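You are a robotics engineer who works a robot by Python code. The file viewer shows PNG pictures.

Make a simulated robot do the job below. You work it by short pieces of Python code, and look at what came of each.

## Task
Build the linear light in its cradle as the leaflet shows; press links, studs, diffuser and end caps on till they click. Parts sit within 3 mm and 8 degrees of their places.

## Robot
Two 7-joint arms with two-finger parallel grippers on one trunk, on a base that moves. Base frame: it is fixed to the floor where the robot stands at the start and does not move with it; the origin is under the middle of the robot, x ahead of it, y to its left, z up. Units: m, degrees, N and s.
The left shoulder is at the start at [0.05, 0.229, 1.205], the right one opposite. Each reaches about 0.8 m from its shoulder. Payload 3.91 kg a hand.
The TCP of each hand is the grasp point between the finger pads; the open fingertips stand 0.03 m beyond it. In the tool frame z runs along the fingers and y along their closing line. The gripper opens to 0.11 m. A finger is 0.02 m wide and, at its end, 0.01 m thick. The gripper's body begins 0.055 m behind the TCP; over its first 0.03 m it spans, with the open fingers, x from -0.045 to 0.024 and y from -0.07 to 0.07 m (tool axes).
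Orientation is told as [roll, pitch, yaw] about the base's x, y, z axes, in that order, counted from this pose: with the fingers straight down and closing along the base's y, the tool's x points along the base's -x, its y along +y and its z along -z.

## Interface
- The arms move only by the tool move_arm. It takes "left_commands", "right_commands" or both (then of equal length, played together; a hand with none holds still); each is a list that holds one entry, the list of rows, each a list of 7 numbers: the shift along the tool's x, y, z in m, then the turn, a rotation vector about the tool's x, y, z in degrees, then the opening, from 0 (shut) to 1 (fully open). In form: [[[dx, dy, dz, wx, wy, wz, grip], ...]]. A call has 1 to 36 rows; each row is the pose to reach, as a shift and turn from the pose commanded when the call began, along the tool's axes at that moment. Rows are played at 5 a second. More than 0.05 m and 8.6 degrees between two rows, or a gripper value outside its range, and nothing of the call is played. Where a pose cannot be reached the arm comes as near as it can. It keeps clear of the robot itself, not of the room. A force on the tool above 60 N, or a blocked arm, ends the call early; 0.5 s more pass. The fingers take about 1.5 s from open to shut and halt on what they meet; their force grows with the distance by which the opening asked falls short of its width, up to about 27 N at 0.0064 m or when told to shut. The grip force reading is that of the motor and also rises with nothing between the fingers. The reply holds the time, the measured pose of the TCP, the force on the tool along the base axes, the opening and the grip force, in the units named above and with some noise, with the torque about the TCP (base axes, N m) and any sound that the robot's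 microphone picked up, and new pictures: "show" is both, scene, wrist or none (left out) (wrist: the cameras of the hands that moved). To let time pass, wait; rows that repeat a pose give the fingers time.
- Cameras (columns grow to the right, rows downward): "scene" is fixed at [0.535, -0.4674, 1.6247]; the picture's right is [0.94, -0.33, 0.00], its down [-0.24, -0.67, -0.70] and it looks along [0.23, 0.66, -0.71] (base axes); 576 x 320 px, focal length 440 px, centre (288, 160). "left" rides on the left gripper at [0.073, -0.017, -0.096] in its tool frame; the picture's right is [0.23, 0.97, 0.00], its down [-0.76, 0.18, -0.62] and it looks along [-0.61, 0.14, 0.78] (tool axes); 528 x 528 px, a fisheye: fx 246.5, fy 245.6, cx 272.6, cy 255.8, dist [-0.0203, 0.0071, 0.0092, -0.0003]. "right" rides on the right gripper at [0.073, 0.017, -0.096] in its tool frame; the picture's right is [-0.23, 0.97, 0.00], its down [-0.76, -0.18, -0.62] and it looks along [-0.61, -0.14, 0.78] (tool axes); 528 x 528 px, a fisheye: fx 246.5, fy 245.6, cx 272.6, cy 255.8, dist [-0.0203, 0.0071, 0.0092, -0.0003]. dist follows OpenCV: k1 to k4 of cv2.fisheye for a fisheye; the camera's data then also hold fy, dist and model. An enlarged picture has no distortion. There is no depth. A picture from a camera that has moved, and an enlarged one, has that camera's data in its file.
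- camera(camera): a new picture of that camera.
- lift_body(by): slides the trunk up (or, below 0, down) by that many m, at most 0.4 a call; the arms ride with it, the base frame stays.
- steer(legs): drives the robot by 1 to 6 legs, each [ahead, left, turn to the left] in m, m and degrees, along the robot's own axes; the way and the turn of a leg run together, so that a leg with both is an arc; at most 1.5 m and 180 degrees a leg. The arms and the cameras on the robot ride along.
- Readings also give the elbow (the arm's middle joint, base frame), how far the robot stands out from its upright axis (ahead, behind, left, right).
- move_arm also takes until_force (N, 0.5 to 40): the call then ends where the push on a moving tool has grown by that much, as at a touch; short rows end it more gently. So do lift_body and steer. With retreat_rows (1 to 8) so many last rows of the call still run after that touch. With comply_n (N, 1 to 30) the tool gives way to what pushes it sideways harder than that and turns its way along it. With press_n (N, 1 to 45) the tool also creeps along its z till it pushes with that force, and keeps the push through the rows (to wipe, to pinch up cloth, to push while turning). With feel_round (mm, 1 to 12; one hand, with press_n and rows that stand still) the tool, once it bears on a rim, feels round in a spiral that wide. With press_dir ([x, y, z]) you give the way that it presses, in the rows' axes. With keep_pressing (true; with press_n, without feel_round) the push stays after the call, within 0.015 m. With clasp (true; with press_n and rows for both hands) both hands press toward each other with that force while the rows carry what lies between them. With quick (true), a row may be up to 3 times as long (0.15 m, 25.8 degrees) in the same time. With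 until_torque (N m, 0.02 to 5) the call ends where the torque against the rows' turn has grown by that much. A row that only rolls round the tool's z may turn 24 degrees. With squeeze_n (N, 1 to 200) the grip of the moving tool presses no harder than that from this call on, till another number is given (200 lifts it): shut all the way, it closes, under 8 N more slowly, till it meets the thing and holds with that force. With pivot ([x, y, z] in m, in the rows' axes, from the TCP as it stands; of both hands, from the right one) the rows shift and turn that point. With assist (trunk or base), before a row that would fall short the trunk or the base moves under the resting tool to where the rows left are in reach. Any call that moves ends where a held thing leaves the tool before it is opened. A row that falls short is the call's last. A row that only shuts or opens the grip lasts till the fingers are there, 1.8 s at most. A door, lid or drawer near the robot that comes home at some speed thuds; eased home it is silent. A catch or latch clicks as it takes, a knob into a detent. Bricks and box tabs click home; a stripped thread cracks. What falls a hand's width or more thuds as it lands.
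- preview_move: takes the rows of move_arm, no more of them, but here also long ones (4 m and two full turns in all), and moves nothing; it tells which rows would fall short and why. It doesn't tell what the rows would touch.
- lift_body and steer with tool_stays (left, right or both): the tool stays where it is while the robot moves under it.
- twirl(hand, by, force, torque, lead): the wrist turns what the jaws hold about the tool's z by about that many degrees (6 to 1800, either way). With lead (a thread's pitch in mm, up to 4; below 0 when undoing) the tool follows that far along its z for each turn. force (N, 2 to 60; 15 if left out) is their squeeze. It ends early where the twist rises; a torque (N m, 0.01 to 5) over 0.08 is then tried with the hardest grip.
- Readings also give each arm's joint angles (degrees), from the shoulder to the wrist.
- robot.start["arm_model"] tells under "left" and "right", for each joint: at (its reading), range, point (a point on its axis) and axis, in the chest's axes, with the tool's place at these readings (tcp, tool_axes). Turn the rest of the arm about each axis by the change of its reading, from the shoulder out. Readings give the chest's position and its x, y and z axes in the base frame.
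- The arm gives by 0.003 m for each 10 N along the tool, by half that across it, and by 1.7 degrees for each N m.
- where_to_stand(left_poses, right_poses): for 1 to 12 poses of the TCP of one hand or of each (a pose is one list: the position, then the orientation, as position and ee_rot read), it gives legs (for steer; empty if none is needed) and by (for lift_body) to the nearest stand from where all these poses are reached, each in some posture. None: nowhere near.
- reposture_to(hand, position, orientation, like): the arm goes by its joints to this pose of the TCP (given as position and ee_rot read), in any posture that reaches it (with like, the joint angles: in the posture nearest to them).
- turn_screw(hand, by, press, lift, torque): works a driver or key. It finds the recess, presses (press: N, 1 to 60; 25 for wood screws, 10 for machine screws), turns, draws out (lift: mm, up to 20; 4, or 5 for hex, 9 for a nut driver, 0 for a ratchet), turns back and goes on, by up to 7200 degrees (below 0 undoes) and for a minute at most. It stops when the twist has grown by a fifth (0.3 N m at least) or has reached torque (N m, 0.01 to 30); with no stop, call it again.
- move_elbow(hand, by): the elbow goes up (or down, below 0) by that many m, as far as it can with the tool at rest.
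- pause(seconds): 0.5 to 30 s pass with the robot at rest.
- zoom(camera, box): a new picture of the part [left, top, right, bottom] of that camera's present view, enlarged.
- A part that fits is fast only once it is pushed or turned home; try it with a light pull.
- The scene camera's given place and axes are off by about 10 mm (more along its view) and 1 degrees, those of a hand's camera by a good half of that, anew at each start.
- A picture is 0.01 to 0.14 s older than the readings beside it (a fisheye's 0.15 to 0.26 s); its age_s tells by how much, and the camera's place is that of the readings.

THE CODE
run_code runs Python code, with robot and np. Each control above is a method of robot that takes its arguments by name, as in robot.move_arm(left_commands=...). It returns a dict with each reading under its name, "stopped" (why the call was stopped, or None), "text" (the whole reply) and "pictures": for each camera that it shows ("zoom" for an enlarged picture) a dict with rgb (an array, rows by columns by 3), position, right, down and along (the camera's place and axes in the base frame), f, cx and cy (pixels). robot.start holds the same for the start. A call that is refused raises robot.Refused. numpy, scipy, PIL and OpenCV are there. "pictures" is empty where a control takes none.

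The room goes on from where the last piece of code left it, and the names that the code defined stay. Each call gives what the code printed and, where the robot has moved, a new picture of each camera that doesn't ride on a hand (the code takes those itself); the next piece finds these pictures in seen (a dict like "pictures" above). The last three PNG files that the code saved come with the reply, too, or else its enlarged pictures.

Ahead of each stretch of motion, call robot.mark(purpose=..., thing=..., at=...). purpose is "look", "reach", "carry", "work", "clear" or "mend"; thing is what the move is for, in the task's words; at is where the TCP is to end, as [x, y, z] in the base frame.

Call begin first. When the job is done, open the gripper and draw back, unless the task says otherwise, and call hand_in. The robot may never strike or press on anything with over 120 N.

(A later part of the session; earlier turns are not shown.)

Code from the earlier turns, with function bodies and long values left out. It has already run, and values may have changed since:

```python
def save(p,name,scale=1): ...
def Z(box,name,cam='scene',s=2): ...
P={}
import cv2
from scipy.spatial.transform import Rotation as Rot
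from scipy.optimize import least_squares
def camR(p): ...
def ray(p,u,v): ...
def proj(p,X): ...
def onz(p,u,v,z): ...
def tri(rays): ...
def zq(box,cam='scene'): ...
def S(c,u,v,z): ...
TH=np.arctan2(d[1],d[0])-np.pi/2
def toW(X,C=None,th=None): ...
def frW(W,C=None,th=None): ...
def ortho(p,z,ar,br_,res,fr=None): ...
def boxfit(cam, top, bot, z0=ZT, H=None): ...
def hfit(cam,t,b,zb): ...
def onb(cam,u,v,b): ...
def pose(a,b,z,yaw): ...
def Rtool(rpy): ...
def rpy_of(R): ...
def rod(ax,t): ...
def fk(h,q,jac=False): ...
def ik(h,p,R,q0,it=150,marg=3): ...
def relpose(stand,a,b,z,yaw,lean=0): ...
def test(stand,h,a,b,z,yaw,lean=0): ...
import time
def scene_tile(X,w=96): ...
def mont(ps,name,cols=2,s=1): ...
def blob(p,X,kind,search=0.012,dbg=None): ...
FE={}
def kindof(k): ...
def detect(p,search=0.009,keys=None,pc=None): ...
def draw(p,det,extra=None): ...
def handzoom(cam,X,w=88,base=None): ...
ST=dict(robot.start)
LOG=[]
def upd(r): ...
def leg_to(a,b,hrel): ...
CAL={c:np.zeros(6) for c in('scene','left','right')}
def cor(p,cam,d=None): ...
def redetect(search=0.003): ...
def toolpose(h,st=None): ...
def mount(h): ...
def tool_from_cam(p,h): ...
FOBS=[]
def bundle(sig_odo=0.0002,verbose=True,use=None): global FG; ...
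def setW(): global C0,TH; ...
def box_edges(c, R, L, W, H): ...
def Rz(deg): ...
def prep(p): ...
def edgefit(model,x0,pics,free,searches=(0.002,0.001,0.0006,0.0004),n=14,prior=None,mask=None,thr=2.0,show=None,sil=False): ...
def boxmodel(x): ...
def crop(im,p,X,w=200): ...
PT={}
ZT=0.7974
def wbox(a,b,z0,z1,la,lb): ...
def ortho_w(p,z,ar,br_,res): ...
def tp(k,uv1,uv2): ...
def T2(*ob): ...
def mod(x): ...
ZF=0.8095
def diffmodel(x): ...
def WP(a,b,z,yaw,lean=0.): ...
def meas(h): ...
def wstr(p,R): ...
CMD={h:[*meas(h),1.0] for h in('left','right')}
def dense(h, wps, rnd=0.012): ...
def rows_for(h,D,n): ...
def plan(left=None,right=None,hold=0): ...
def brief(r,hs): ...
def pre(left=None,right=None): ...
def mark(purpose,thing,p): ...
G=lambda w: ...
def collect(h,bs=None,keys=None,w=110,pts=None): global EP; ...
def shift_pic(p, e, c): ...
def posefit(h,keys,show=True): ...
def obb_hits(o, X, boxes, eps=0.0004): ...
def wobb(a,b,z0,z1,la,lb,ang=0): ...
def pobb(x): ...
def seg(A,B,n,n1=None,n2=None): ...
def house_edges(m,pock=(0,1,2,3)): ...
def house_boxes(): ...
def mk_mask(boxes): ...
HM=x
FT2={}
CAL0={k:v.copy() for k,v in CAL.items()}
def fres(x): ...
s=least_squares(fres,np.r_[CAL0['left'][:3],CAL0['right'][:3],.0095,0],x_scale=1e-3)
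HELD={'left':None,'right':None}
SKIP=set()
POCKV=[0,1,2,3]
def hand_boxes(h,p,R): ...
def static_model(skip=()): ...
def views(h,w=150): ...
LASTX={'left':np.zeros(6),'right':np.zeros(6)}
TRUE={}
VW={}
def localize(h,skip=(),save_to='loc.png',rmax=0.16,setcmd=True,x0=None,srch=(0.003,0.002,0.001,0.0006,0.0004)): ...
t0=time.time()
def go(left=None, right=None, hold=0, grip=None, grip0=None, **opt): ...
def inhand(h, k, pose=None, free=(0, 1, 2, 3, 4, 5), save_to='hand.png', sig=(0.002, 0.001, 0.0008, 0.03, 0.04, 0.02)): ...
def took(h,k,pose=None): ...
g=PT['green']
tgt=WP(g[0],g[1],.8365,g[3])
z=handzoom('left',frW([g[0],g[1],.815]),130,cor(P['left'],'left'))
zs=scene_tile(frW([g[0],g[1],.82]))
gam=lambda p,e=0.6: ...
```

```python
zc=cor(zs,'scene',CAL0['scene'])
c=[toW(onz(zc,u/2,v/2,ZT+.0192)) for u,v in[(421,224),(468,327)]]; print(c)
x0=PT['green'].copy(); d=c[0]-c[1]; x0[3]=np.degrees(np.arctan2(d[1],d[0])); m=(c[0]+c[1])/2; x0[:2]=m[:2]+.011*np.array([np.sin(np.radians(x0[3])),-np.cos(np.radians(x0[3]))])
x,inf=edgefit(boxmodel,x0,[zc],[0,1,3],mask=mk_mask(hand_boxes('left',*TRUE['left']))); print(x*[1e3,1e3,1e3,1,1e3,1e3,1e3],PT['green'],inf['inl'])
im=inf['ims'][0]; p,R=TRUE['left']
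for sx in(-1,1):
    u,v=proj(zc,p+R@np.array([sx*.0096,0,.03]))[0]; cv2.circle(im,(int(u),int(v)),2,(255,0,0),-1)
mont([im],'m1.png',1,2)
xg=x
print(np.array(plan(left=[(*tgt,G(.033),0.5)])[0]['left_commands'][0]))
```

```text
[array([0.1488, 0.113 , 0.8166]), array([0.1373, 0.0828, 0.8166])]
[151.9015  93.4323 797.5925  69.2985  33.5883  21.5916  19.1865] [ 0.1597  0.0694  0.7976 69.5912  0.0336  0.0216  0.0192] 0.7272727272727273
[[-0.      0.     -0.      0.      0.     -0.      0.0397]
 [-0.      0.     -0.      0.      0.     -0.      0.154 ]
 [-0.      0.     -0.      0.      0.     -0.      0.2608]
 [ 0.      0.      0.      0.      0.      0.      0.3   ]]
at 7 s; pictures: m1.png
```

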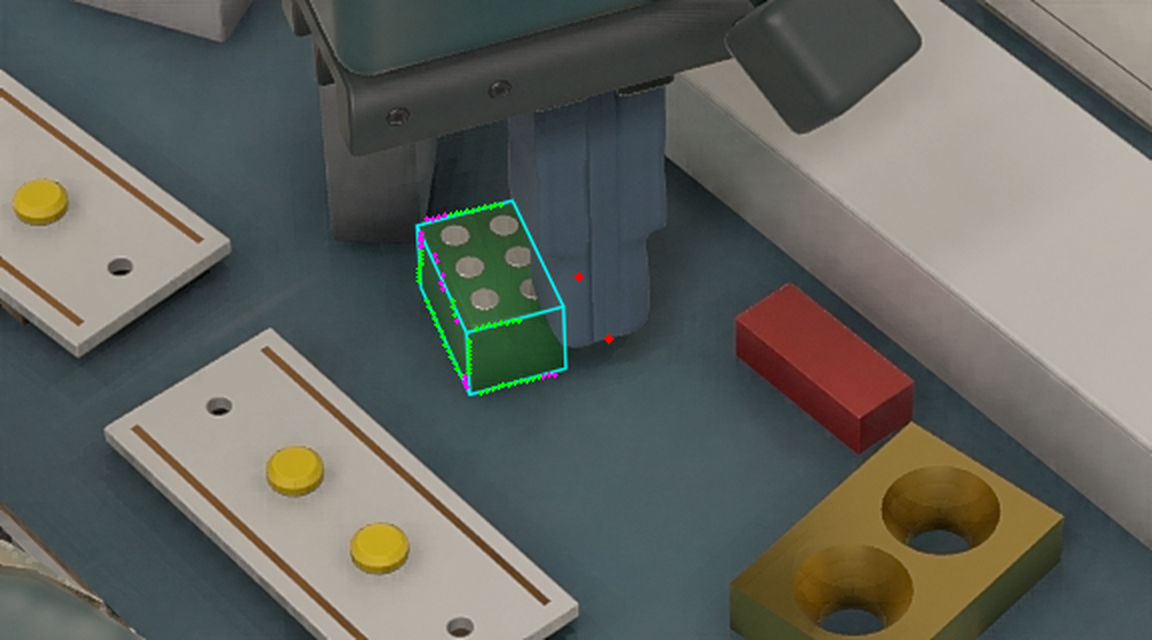

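```python
PT['green']=xg; g=xg
wl=[(*WP(.1597,.0694,.86,69.6),0,0.5),(*WP(g[0],g[1],.866,g[3]),G(.034),0.5)]
mark('mend','green terminal block',wl[-1][0])
r=go(left=wl)
localize('left',skip=['green'],save_to='m1.png')
def refit(h,k,free=(0,1,3),name='m2.png',w=None):
    x0=PT[k]; X=frW([x0[0],x0[1],x0[2]+x0[6]/2]); p,R=tool_from_cam(P[h],h)
    dist=np.linalg.norm(X-P[h]['position']); w=w or float(np.clip(x0[4]/dist*246*1.3+25,88,220))
    z=shift_pic(cor(handzoom(h,X,w,shift_pic(cor(P[h],h),LASTX[h],p)),h),LASTX[h],p)
    B=hand_boxes(h,*TRUE[h])[:3]+[pobb(v) for kk,v in PT.items() if kk!=k and kk not in {q[0] for q in HELD.values() if q}]+house_boxes()
    x,inf=edgefit(boxmodel,x0,[z],free,searches=(0.003,0.002,0.001,0.0006,0.0004),mask=mk_mask(B)); 
    print(k,(x*[1e3,1e3,1e3,1,1e3,1e3,1e3]).round(2)[:4],'change',((x-x0)*[1e3,1e3,1e3,1,1e3,1e3,1e3]).round(2)[:4],inf['n'],round(inf['inl'],2),round(inf['med'],3)); PT[k]=x
    if name: mont(inf['ims'],name,1,1.3)
refit('left','green')
```

```text
left F(a,b,z) [-1.2  0.5  0.2] T [0.01, 0.0, 0.0] open 0.0334 grip 0.1 q [76.5, 17.5, -97.4, 78.3, -101.0, 76.2, -59.1]
t 8.5 stopped None ["left joints allow a turn about the tool's z of: [110.0, -260.0]"] chest z 1.2057
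   left est a 151.76 b 91.99 z 866.13 rpy -0.04 -0.16 69.25 | off aim mm [-0.14 -1.44  0.13] rows 6
left true a 152.21 b 91.60 z 865.37 rpy -0.35 -0.25 69.22 | true-read [ 4.   -2.84 -1.6 ] [-0.05 -0.03  0.11] true-cmd [ 0.31 -1.83 -0.63] n 248 0.99 0.064
green [152.09  93.24 797.59  69.7 ] change [ 0.19 -0.19  0.    0.4 ] 70 1.0 0.077
at 9 s; pictures: scene, m1.png, m2.png
```

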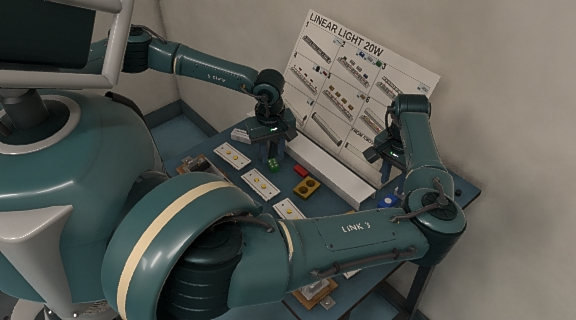

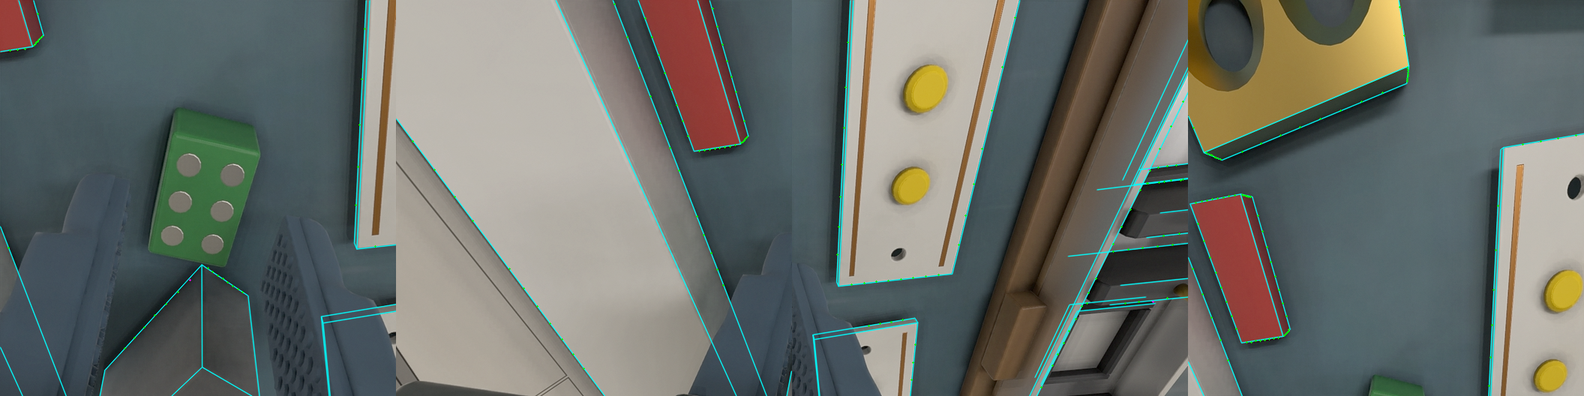

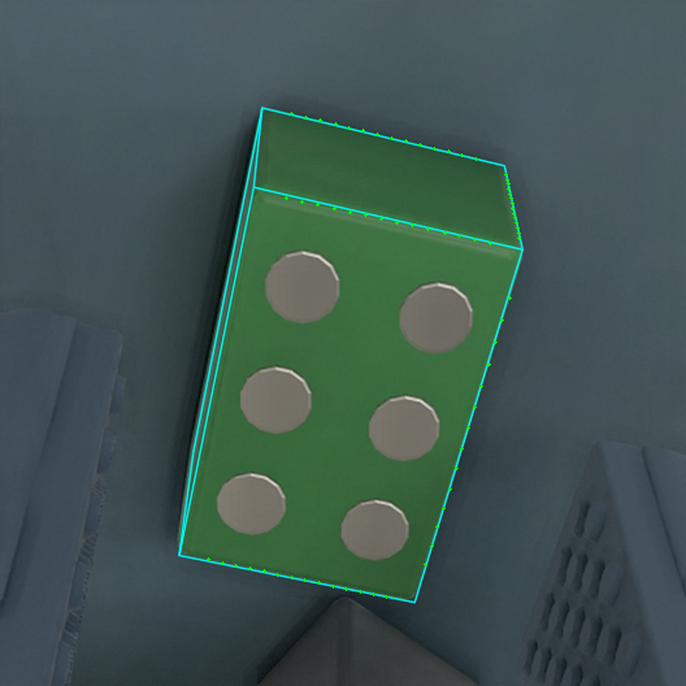

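```python
g=PT['green']; tgt=WP(g[0],g[1],.8355,g[3])
mark('reach','green terminal block',tgt[0])
r=go(left=[(*tgt,G(.034),0.3)],until_force=5)
localize('left',skip=['green'],save_to='m1.png',setcmd=False); refit('left','green')
```

```text
left F(a,b,z) [-0.2 -1.   0.2] T [0.01, 0.0, -0.02] open 0.0334 grip 0.1 q [73.6, 16.5, -98.4, 74.7, -102.1, 73.4, -60.4]
t 10.2 stopped None ["left joints allow a turn about the tool's z of: [110.0, -240.0]"] chest z 1.2057
   left est a 153.62 b 92.37 z 834.79 rpy -0.10 0.34 69.61 | off aim mm [ 1.52 -0.87 -0.71] rows 5
left true a 155.69 b 94.74 z 833.06 rpy 0.56 1.35 68.51 | true-read [ 6.07 -0.47 -3.33] [-0.75  0.94 -1.  ] true-cmd [ 3.6   1.5  -2.44] n 87 0.89 0.174
green [151.9   92.71 797.59  67.97] change [-0.19 -0.53  0.   -1.73] 47 1.0 0.098
at 10 s; pictures: scene, m1.png, m2.png
```

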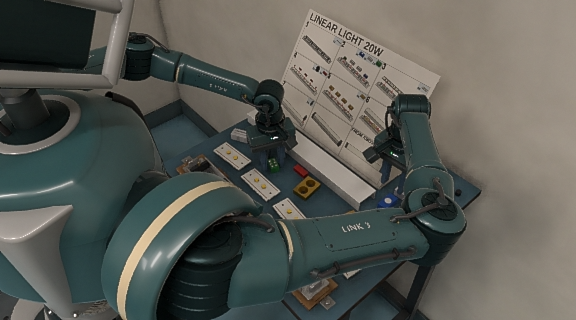

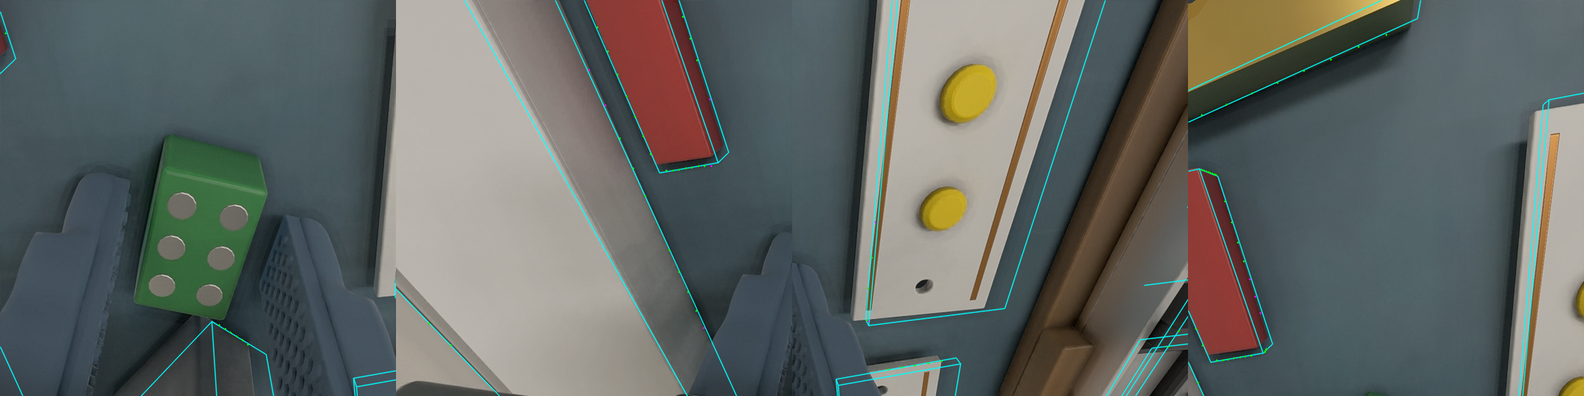

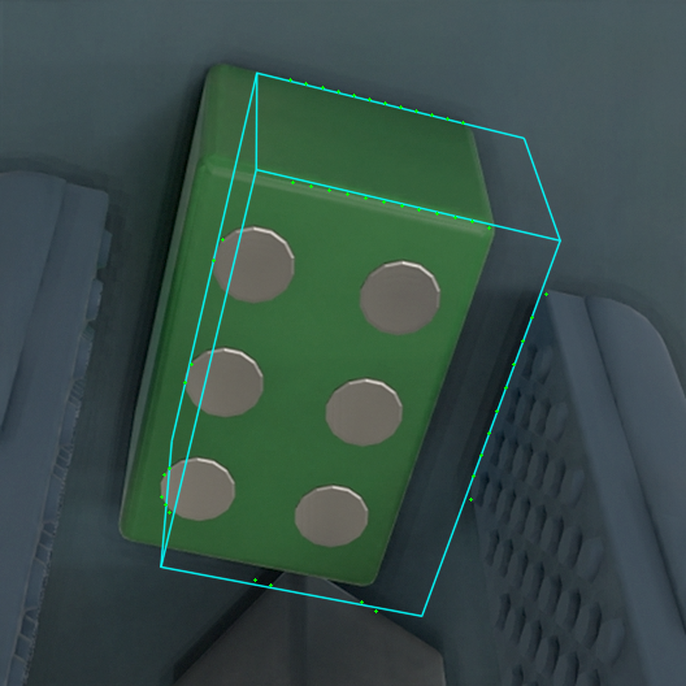

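```python
PT['green']=np.array([.15209,.09324,.79759,69.7,*PT['green'][4:]])
_loc=localize
def localize(h,skip=(),save_to='loc.png',rmax=0.16,setcmd=True,guess=None,srch=(0.004,0.003,0.002,0.001,0.0006,0.0004)):
    p,R=meas(h); gp,gR=guess or CMD[h][:2]
    x0=np.r_[gp-p,Rot.from_matrix(gR@R.T).as_rotvec()]
    return _loc(h,skip,save_to,rmax,setcmd,x0,srch)
localize('left',skip=['green'],save_to='m1.png',setcmd=False); refit('left','green'); localize('right',save_to=None,setcmd=False)
print(LOG[-1])
```

```text
left true a 151.61 b 94.39 z 838.03 rpy 0.02 0.20 69.81 | true-read [ 1.99 -0.82  1.64] [0.13 0.03 0.3 ] true-cmd [-0.48  1.15  2.53] n 173 0.96 0.068
green [152.05  93.17 797.59  69.72] change [-0.04 -0.07  0.    0.02] 70 1.0 0.05
right true a 278.74 b -180.72 z 897.93 rpy -0.23 -0.22 3.67 | true-read [ 2.81 -1.49 -2.35] [-0.03 -0.05 -0.11] true-cmd [-0.08  0.14  0.3 ] n 321 0.95 0.102
t: 10.2
left_position: [0.7543, 0.2824, 0.8375]
left_ee_rot: [0.0, 0.3, 89.8]
left_wrist_force: [0.2, -1.0, 0.2]
left_torque: [0.01, 0.0, -0.02]
left_opening: 0.0334
left_grip_force: 0.1
left_joint angles: [73.6, 16.5, -98.4, 74.7, -102.1, 73.4, -60.4]
left_elbow: [0.4944, 0.4077, 1.1182]
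right_position: [0.9659, 0.066, 0.9001]
right_ee_rot: [-0.2, -0.2, 23.6]
right_wrist_force: [0.5, 0.2, 1.2]
right_torque: [0.01, 0.0, -0.02]
right_opening: 0.0336
right_grip_force: 0.2
right_joint angles: [72.1, 34.1, -80.4, 68.1, -103.7, 83.9, -138.9]
right_elbow: [0.8227, -0.1922, 1.1284]
left joints allow a turn about the tool's z of: [110.0, -240.0]
trunk travel left (down, up): [-0.425, 0.078]
robot x, y, heading: [0.3605, -0.0249, 31.2]
stands out: [0.613, 0.295, 0.364, 0.453]
chest position: [0.3605, -0.0233, 1.2057]
chest axes: [[0.8545, 0.5195, 0.0], [-0.5195, 0.8545, 0.0], [0.0, 0.0, 1.0]]
at 10 s; pictures: m1.png, m2.png
```

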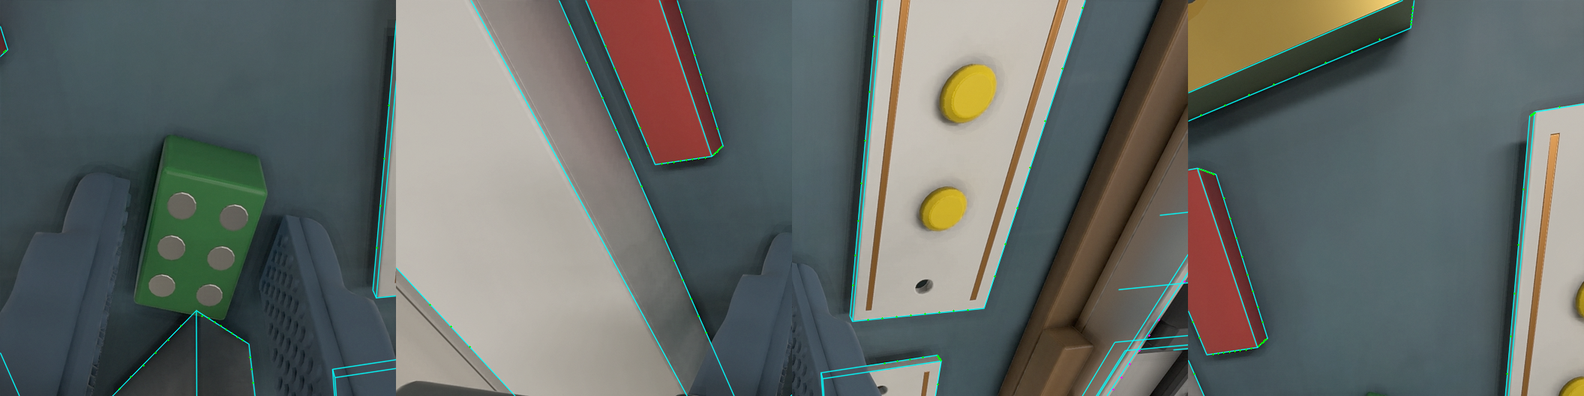

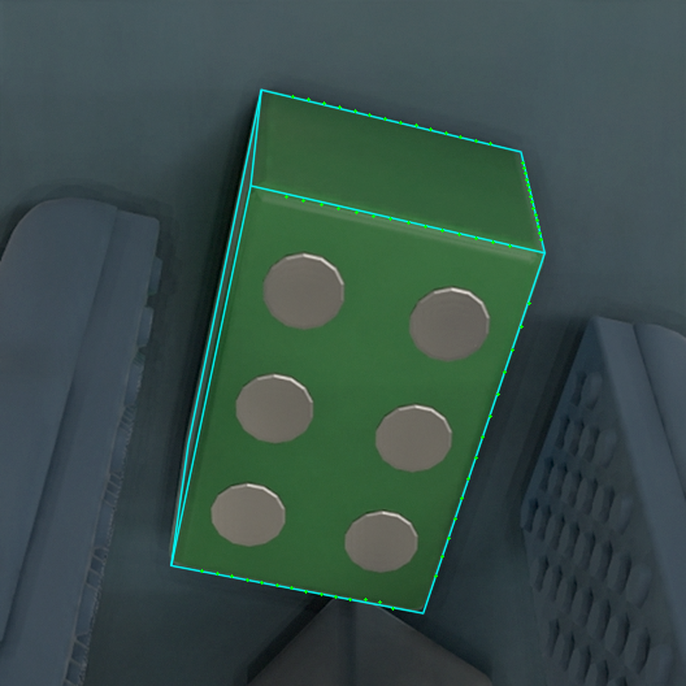

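```python
def setgrip(h,gv,**opt):
    r=upd(robot.move_arm(**{h+'_commands':[[[0,0,0,0,0,0,float(gv)]]]},**opt)); CMD[h][2]=gv; brief(r,[h]); return r
r=setgrip('left',0,squeeze_n=15)
localize('left',skip=['green'],save_to='m1.png',setcmd=False)
took('left','green',TRUE['left']); inhand('left','green')
```

```text
left F(a,b,z) [ 0.1 -0.4  0.3] T [-0.05, -0.04, 0.0] open 0.0214 grip 13.0 q [73.6, 16.5, -98.4, 74.7, -102.1, 73.4, -60.4]
t 11.2 stopped None ["left joints allow a turn about the tool's z of: [110.0, -240.0]"] chest z 1.2057
left true a 151.60 b 94.50 z 836.10 rpy 0.06 0.21 69.77 | true-read [ 1.97 -0.73 -0.2 ] [0.12 0.08 0.27] true-cmd [-0.49  1.26  0.6 ] n 172 0.94 0.062
green in hand c [ 1.12 -0.04 28.95] moved [0.14 0.87 0.03] [ 0.31  0.54 -0.25] n 65 1.0 0.018
at 11 s; pictures: scene, m1.png, hand.png
```

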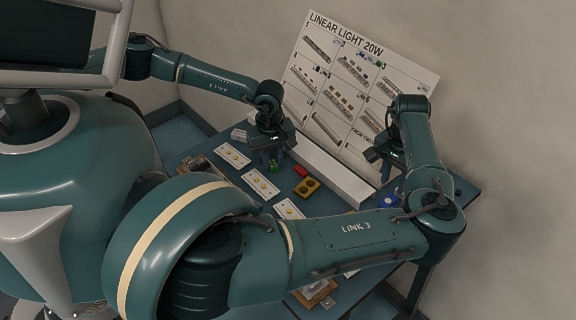

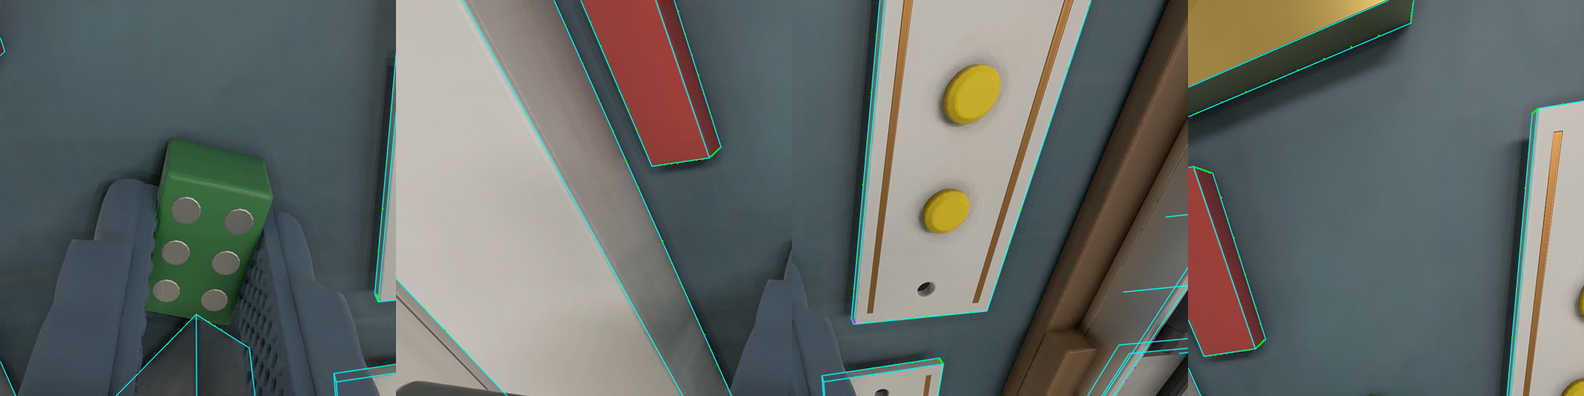

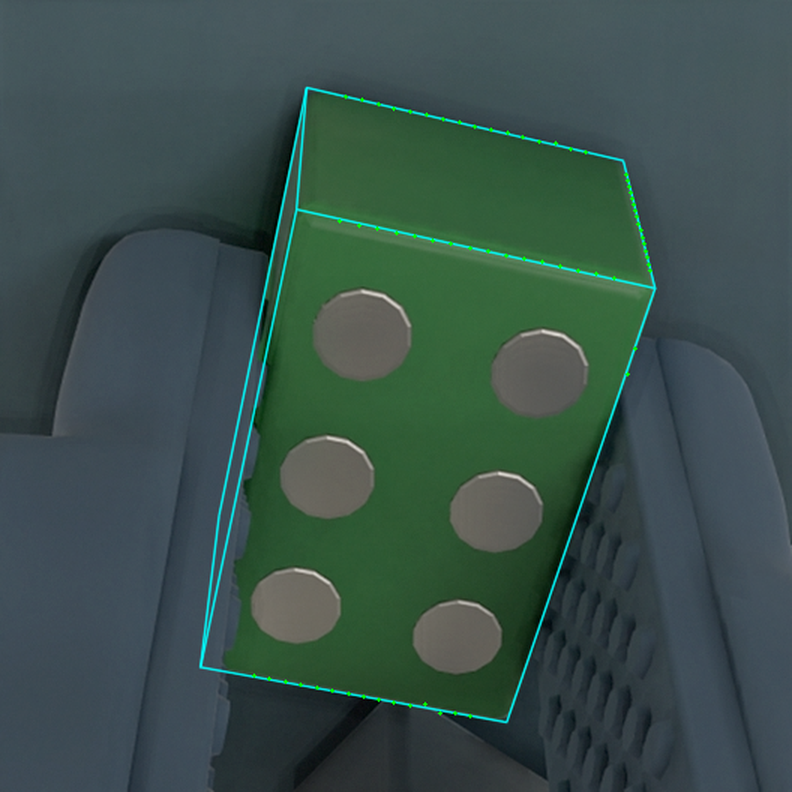

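```python
def part_target(h,a,b,z0,ang,tilt=False):
    # TCP pose that puts the held part's bottom centre at (a,b,z0), long axis at ang (nearest of the two ways round)
    k,c,Rr=HELD[h]; H=PT[k][6]; best=None
    for an in(ang,ang+180):
        Rp=Rz(an+np.degrees(TH)); R=Rp@Rr.T
        d=Rot.from_matrix(R@WANT[h].T).magnitude()
        if best is None or d<best[0]: best=(d,R,Rp)
    _,R,Rp=best
    if not tilt:
        e=Rot.from_matrix(R@WANT[h].T).as_rotvec(); R=Rot.from_rotvec([0,0,e[2]]).as_matrix()@WANT[h]
    bottom=c-Rr[:,2]*H/2
    return frW([a,b,z0])-R@bottom,R
WANT={'left':WP(0,0,0,90)[1],'right':WP(0,0,0,-90)[1]}
def up(h,dz,da=0,db=0): return CMD[h][0]+Rz(np.degrees(TH))@np.array([da,db,dz]),CMD[h][1]
def part_now(h,pose=None):
    k,c,Rr=HELD[h]; p,R=pose or TRUE[h]; Rp=Rz(-np.degrees(TH))@R@Rr; w=toW(p+R@(c-Rr[:,2]*PT[k][6]/2))
    e=Rot.from_matrix(Rp).as_euler('xyz',degrees=True)
    print('  ',k,'bottom centre',(w*1e3).round(2),'roll,pitch,yaw',e.round(2)); return w,e
def fix(h,**kw):
    inhand(h,HELD[h][0]); localize(h,**kw); return part_now(h)
CMD['left'][:2]=TRUE['left']
wl=[(*up('left',.035),0,0.7),(*part_target('left',.07,.13,.858,82),0),(*part_target('left',0,.1575,.856,90),0),(*part_target('left',0,.1575,.833,90),0,0.5)]
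mark('carry','green terminal block',part_target('left',0,.1575,ZF,90)[0])
r=go(left=wl); fix('left',save_to='m1.png')
```

```text
left F(a,b,z) [ 0.6 -0.6 -0.2] T [0.02, -0.01, -0.04] open 0.0214 grip 12.9 q [75.1, 43.6, -101.2, 117.8, -110.1, 76.6, -23.7]
t 13.3 stopped None ["left joints allow a turn about the tool's z of: [150.0, -200.0]"] chest z 1.2055
   left est a 0.13 b 158.68 z 872.50 rpy 0.10 -0.04 90.06 | off aim mm [0.22 0.   0.96] rows 9
green in hand c [ 1.12 -0.11 28.94] moved [-0.   -0.07 -0.01] [ 0.15 -0.06  0.02] n 65 1.0 0.029
left true a -0.03 b 158.95 z 874.22 rpy -0.01 -0.00 89.86 | true-read [ 1.82 -0.45  1.52] [ 0.08 -0.04  0.07] true-cmd [0.06 0.28 2.68] n 199 0.94 0.058
   green bottom centre [  0.17 157.79 835.69] roll,pitch,yaw [-0.54  0.27 90.04]
at 13 s; pictures: scene, hand.png, m1.png
```

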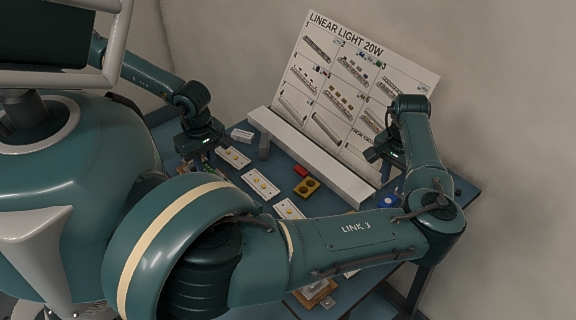

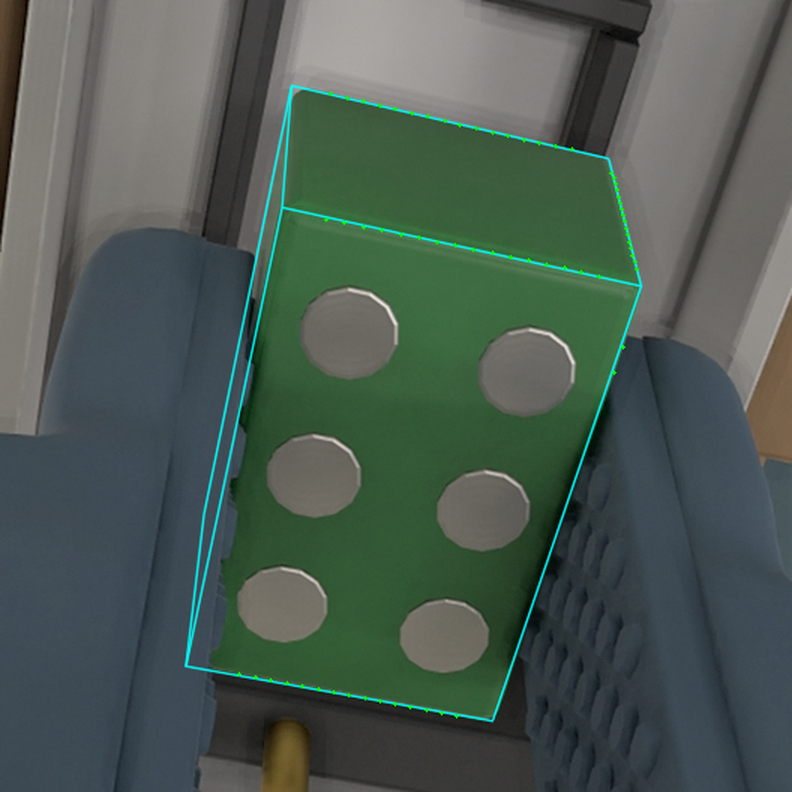

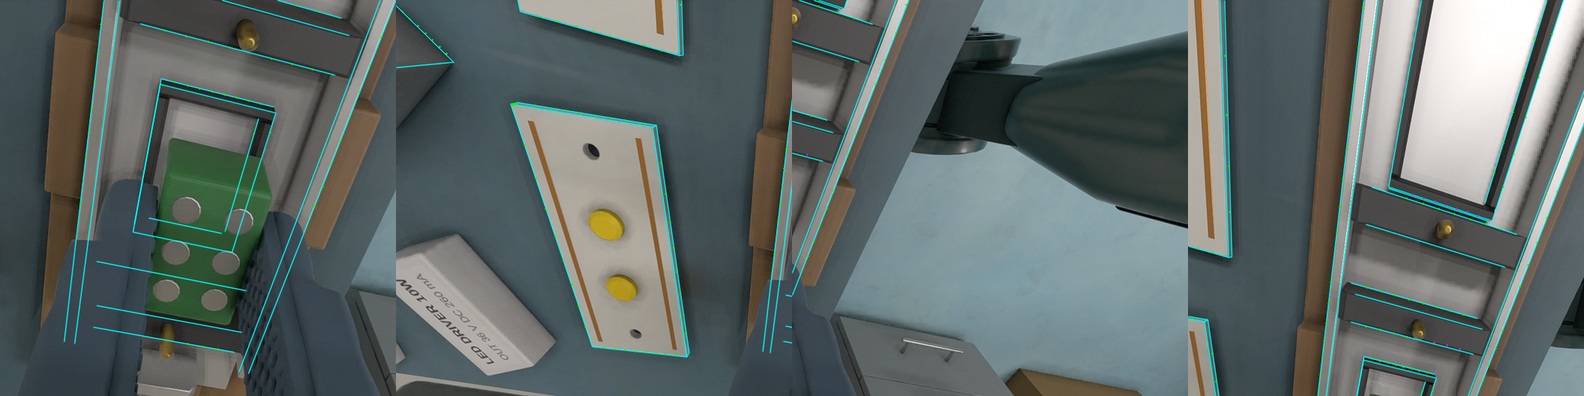

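```python
_loc2=localize
def localize(h,keepz=True,**kw):
    z=CMD[h][0][2]; out=_loc2(h,**kw)
    if keepz and kw.get('setcmd',True): CMD[h][0]=np.r_[CMD[h][0][:2],z]
    return out
CMD['left'][0]=np.r_[CMD['left'][0][:2],wl[-1][0][2]+.0003]
r=go(left=[(*part_target('left',0,.1575,ZF-.0012,90),0,0.25)],until_force=8)
fix('left',save_to='m1.png',setcmd=False,guess=part_target('left',0,.1575,ZF,90))
```

```text
left F(a,b,z) [-1.3  0.6  2.8] T [-0.02, 0.01, 0.01] open 0.0214 grip 12.9 q [72.5, 42.6, -102.5, 115.5, -112.9, 74.3, -23.9]
t 14.9 stopped None ["left joints allow a turn about the tool's z of: [150.0, -230.0]"] chest z 1.2055
   left est a 0.73 b 158.40 z 850.19 rpy -0.17 -0.01 89.80 | off aim mm [ 0.92 -0.26  3.35] rows 5
green in hand c [ 1.39 -0.15 28.56] moved [ 0.27 -0.05 -0.38] [0.12 0.39 0.03] n 66 1.0 0.027
left true a 0.10 b 158.48 z 847.96 rpy -0.09 0.16 89.80 | true-read [ 1.18 -0.37 -0.71] [-0.09  0.04  0.08] true-cmd [ 0.29 -0.18  1.13] n 157 0.97 0.031
   green bottom centre [  0.41 156.87 809.81] roll,pitch,yaw [-0.73  0.82 89.96]
at 15 s; pictures: scene, hand.png, m1.png
```

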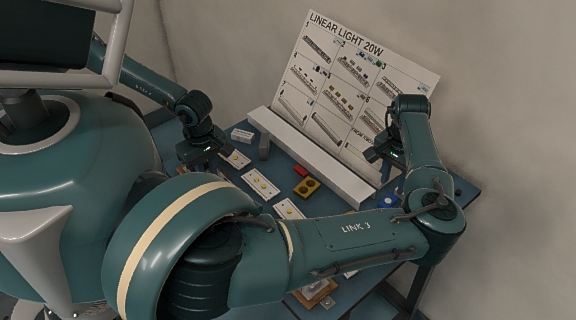

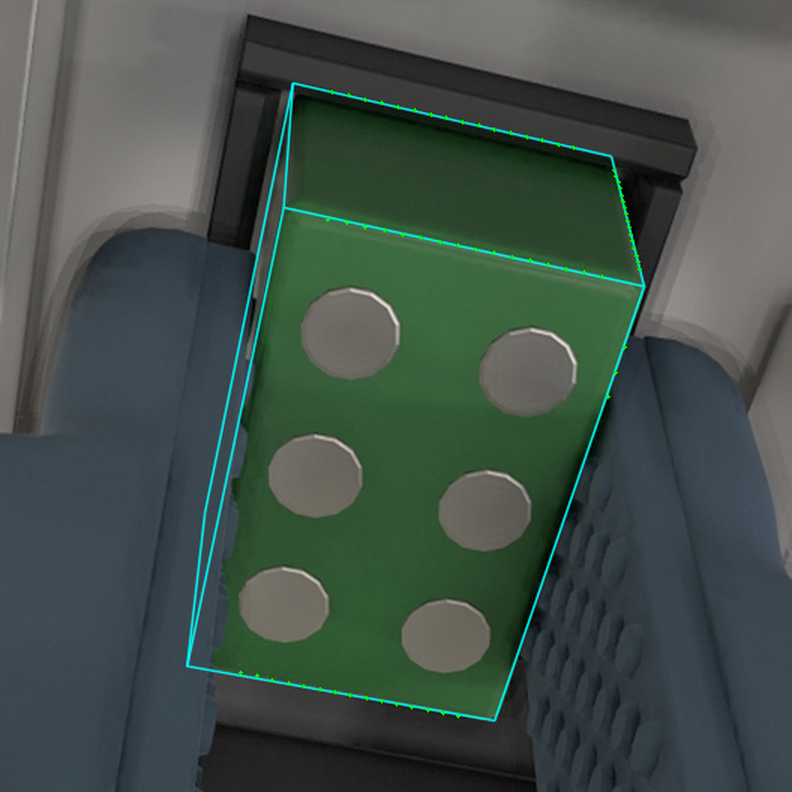

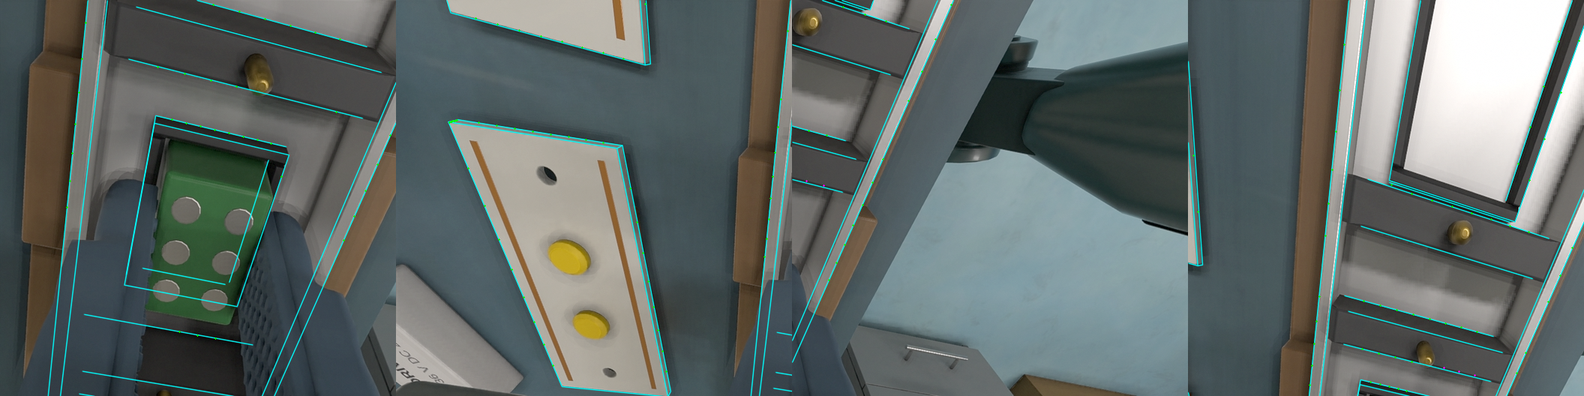

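```python
def placed(h,a,b,z0,ang):
    k=HELD[h][0]; PT[k]=np.r_[a,b,z0,ang,PT[k][4:]]; HELD[h]=None
placed('left',0,.1575,ZF,90); SKIP.add('green'); POCKV.remove(0)
d=PT['drv1']; yw=d[3]+180
wl=[(*up('left',.035),G(.027),0.5),(*WP(.02,.168,.895,93),G(.03)),(*WP(d[0],d[1],.89,yw),G(.038)),(*WP(d[0],d[1],.866,yw),G(.038),0.5)]
mark('clear','green terminal block',wl[0][0])
r=setgrip('left',G(.027))
mark('reach','LED driver',WP(d[0],d[1],.8355,yw)[0])
r=go(left=wl)
localize('left',skip=['drv1'],save_to='m1.png'); refit('left','drv1')
```

```text
left F(a,b,z) [-0.1 -0.7 -1. ] T [0.06, 0.0, 0.01] open 0.0273 grip 0.1 q [72.4, 42.6, -102.5, 115.4, -113.0, 74.2, -24.0]
t 15.5 stopped None ["left joints allow a turn about the tool's z of: [150.0, -230.0]"] chest z 1.2054
left F(a,b,z) [-0.1 -0.4 -0.2] T [-0.01, 0.01, -0.02] open 0.0374 grip 0.0 q [75.8, 33.1, -94.7, 76.6, -99.0, 75.4, -28.8]
t 18.1 stopped None ["left joints allow a turn about the tool's z of: [140.0, -200.0]"] chest z 1.2053
   left est a 158.01 b 233.55 z 866.50 rpy 0.08 -0.02 117.32 | off aim mm [-1.77 -0.74  0.5 ] rows 10
left true a 160.17 b 234.12 z 865.69 rpy 0.23 -0.15 117.34 | true-read [ 3.35  0.2  -1.51] [-0.05  0.23  0.1 ] true-cmd [ 0.39 -0.17 -0.31] n 138 0.9 0.074
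drv1 [160.19 234.7  798.17 -62.53] change [0.42 0.41 0.   0.32] 70 1.0 0.068
at 18 s; pictures: scene, m1.png, m2.png
```

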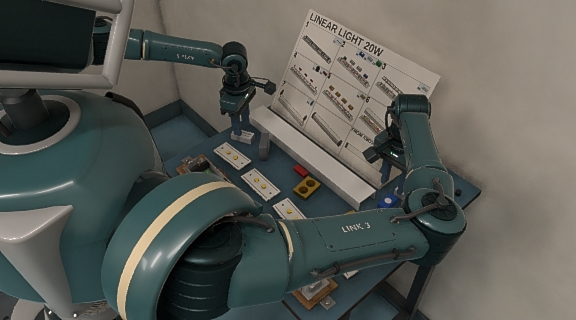

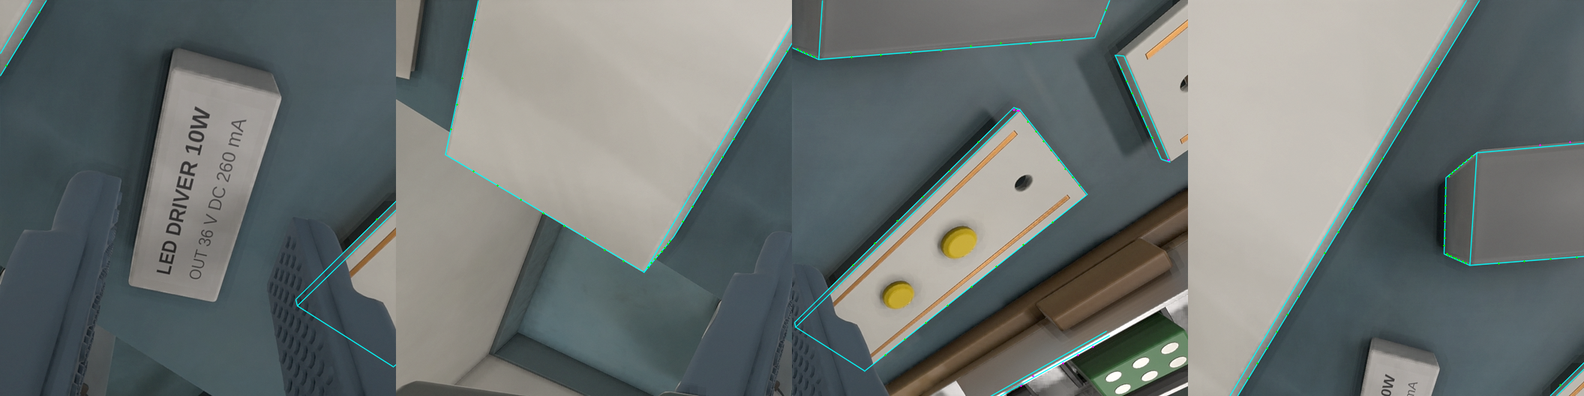

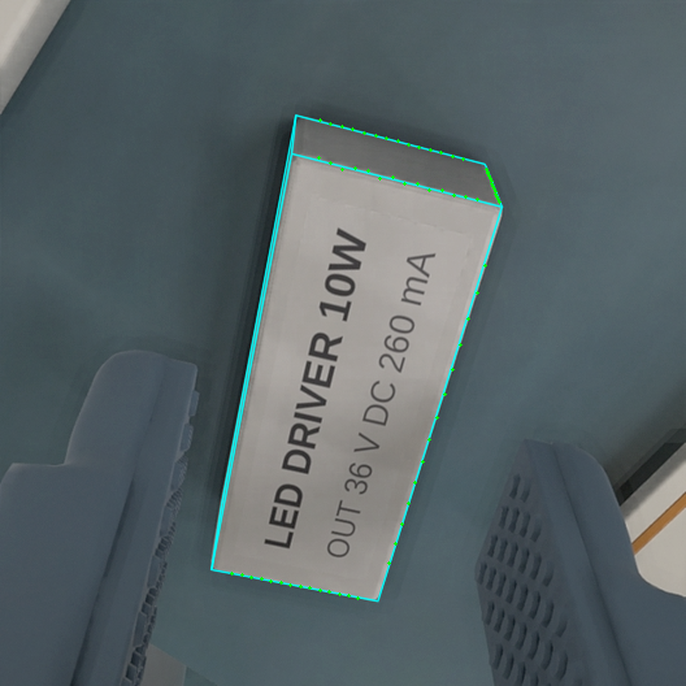

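```python
d=PT['drv1']; tgt=WP(d[0],d[1],.836,d[3]+180)
r=go(left=[(*tgt,G(.038),0.4)])
assert abs(r['left_wrist_force'][2])<3
r=setgrip('left',0,squeeze_n=15)
assert 0.023<r['left_opening']<0.028
localize('left',skip=['drv1'],save_to=None,keepz=False); took('left','drv1'); inhand('left','drv1')
wl=[(*up('left',.045),0,0.7),(*part_target('left',.08,.2,.858,108),0),(*part_target('left',0,.0525,.858,90),0),(*part_target('left',0,.0525,.835,90),0,0.4)]
mark('carry','LED driver',part_target('left',0,.0525,ZF,90)[0])
r=go(left=wl); fix('left',save_to='m1.png')
```

```text
left F(a,b,z) [-0.3 -0.5 -0.1] T [0.0, 0.03, 0.01] open 0.0374 grip 0.1 q [73.0, 31.6, -95.4, 73.2, -100.3, 72.4, -30.0]
t 19.2 stopped None ["left joints allow a turn about the tool's z of: [140.0, -200.0]"] chest z 1.2054
   left est a 161.79 b 235.04 z 835.66 rpy 0.18 -0.13 117.27 | off aim mm [ 1.6   0.34 -0.34] rows 4
left F(a,b,z) [ 0.2 -0.2  0.4] T [-0.02, -0.01, 0.0] open 0.0254 grip 13.1 q [72.9, 32.0, -95.4, 73.7, -100.4, 72.0, -29.9]
t 20.4 stopped None ["left joints allow a turn about the tool's z of: [140.0, -200.0]"] chest z 1.2053
left true a 159.75 b 235.57 z 835.97 rpy 0.10 0.47 117.37 | true-read [ 1.3  -0.42 -1.97] [-0.35  0.17  0.12] true-cmd [-0.44  0.87 -0.03] n 112 0.96 0.051
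drv1 in hand c [ 0.82 -0.12 28.73] moved [ 0.08 -0.08  0.28] [-0.29 -0.26 -0.12] n 72 1.0 0.033
left F(a,b,z) [-0.4 -0.3 -0.8] T [-0.01, 0.0, -0.02] open 0.0252 grip 12.5 q [73.5, 24.0, -100.9, 112.6, -111.2, 80.7, -9.7]
t 23.2 stopped None ["left joints allow a turn about the tool's z of: [170.0, -200.0]"] chest z 1.2066
   left est a -1.56 b 52.19 z 869.31 rpy 0.10 -0.11 89.60 | off aim mm [-1.48 -1.01 -3.76] rows 12
drv1 in hand c [ 0.84 -0.11 28.69] moved [ 0.02  0.01 -0.04] [-0.13 -0.11 -0.06] n 72 1.0 0.031
left true a -0.20 b 52.39 z 872.34 rpy 0.01 -0.73 90.06 | true-read [ 2.65 -0.23  1.06] [0.26 0.07 0.58] true-cmd [-0.12 -0.81 -0.73] n 166 0.92 0.053
   drv1 bottom centre [ -0.15  52.17 834.3 ] roll,pitch,yaw [ -0.32   1.57 -89.66]
at 23 s; pictures: scene, hand.png, m1.png
```

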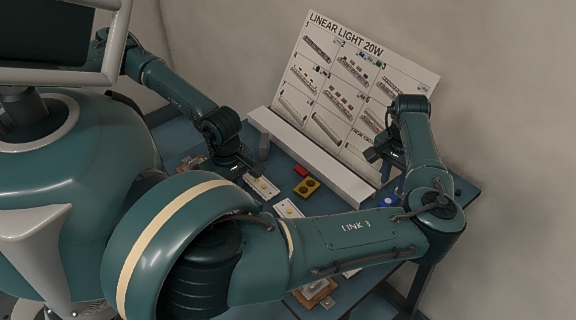

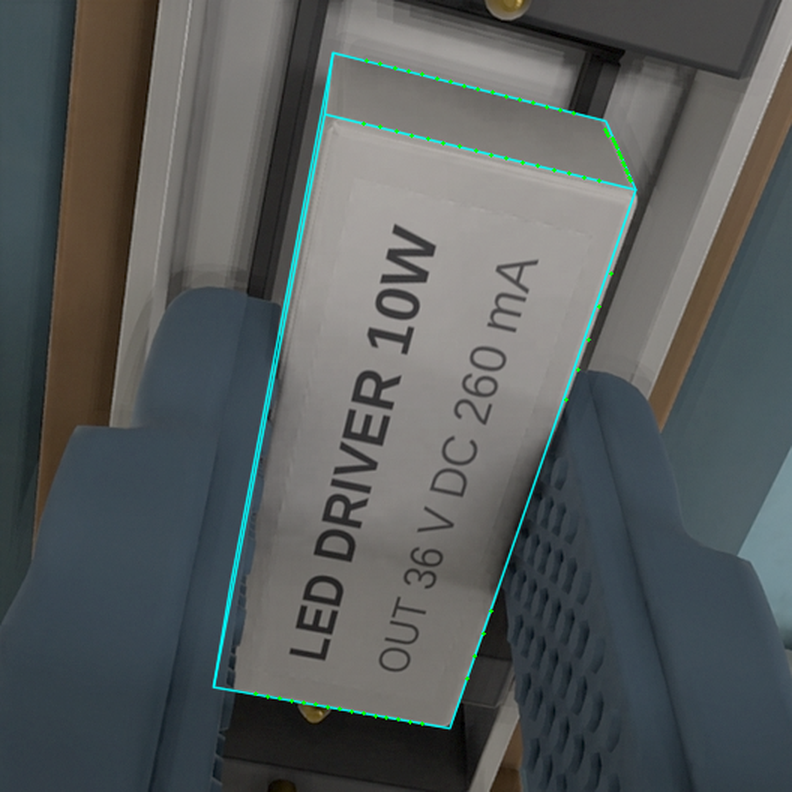

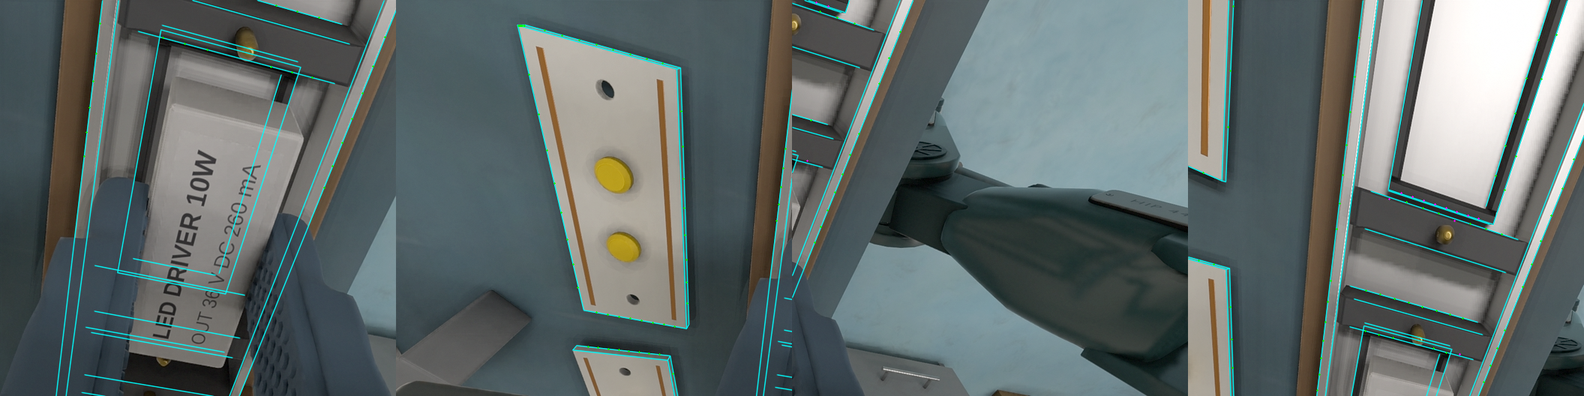

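```python
def localize(h,keepz=True,blend=0.3,**kw):
    p0,R0_=CMD[h][:2]; out=_loc2(h,**kw)
    if kw.get('setcmd',True):
        p,R=out; e=Rot.from_matrix(R@R0_.T).as_rotvec(); e2=e*[blend,blend,1]; R2=Rot.from_rotvec(e2).as_matrix()@R0_
        tip=np.array([0,0,.036]); p2=p+R@tip-R2@tip
        CMD[h][0]=np.r_[p2[:2],p0[2] if keepz else p2[2]]; CMD[h][1]=R2
    return out
r=go(left=[(*part_target('left',0,.0525,ZF-.0012,90),0,0.25)],until_force=8)
localize('left',save_to='m1.png',setcmd=False,guess=part_target('left',0,.0525,ZF,90)); part_now('left')
```

```text
left F(a,b,z) [ 0.3 -0.2 -0.1] T [0.0, -0.01, -0.03] open 0.0252 grip 12.8 q [72.3, 23.8, -103.2, 110.8, -113.0, 77.4, -10.2]
t 25.1 stopped stopped in row 5 (left hand): the force on the tool changed by as much as was asked; the commanded pose now lies on the row's line, as far along as the tool got ["left joints allow a turn about the tool's z of: [170.0, -210.0]", "stopped in row 5 (left hand): the force on the tool changed by as much as was asked; the commanded pose now lies on the row's line, as far along as the tool got"] chest z 1.2056
   left est a 0.93 b 53.27 z 851.49 rpy -0.19 -0.19 90.11 | off aim mm [0.99 0.07 5.15] rows 5
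left true a 0.22 b 52.61 z 848.24 rpy -0.07 0.00 89.58 | true-read [ 1.94 -0.89 -2.19] [0.07 0.19 0.05] true-cmd [-0.71 -0.67 -3.25] n 151 0.94 0.051
   drv1 bottom centre [  0.32  51.9  810.2 ] roll,pitch,yaw [ -0.25   0.84 -90.14]
at 25 s; pictures: scene, m1.png
```

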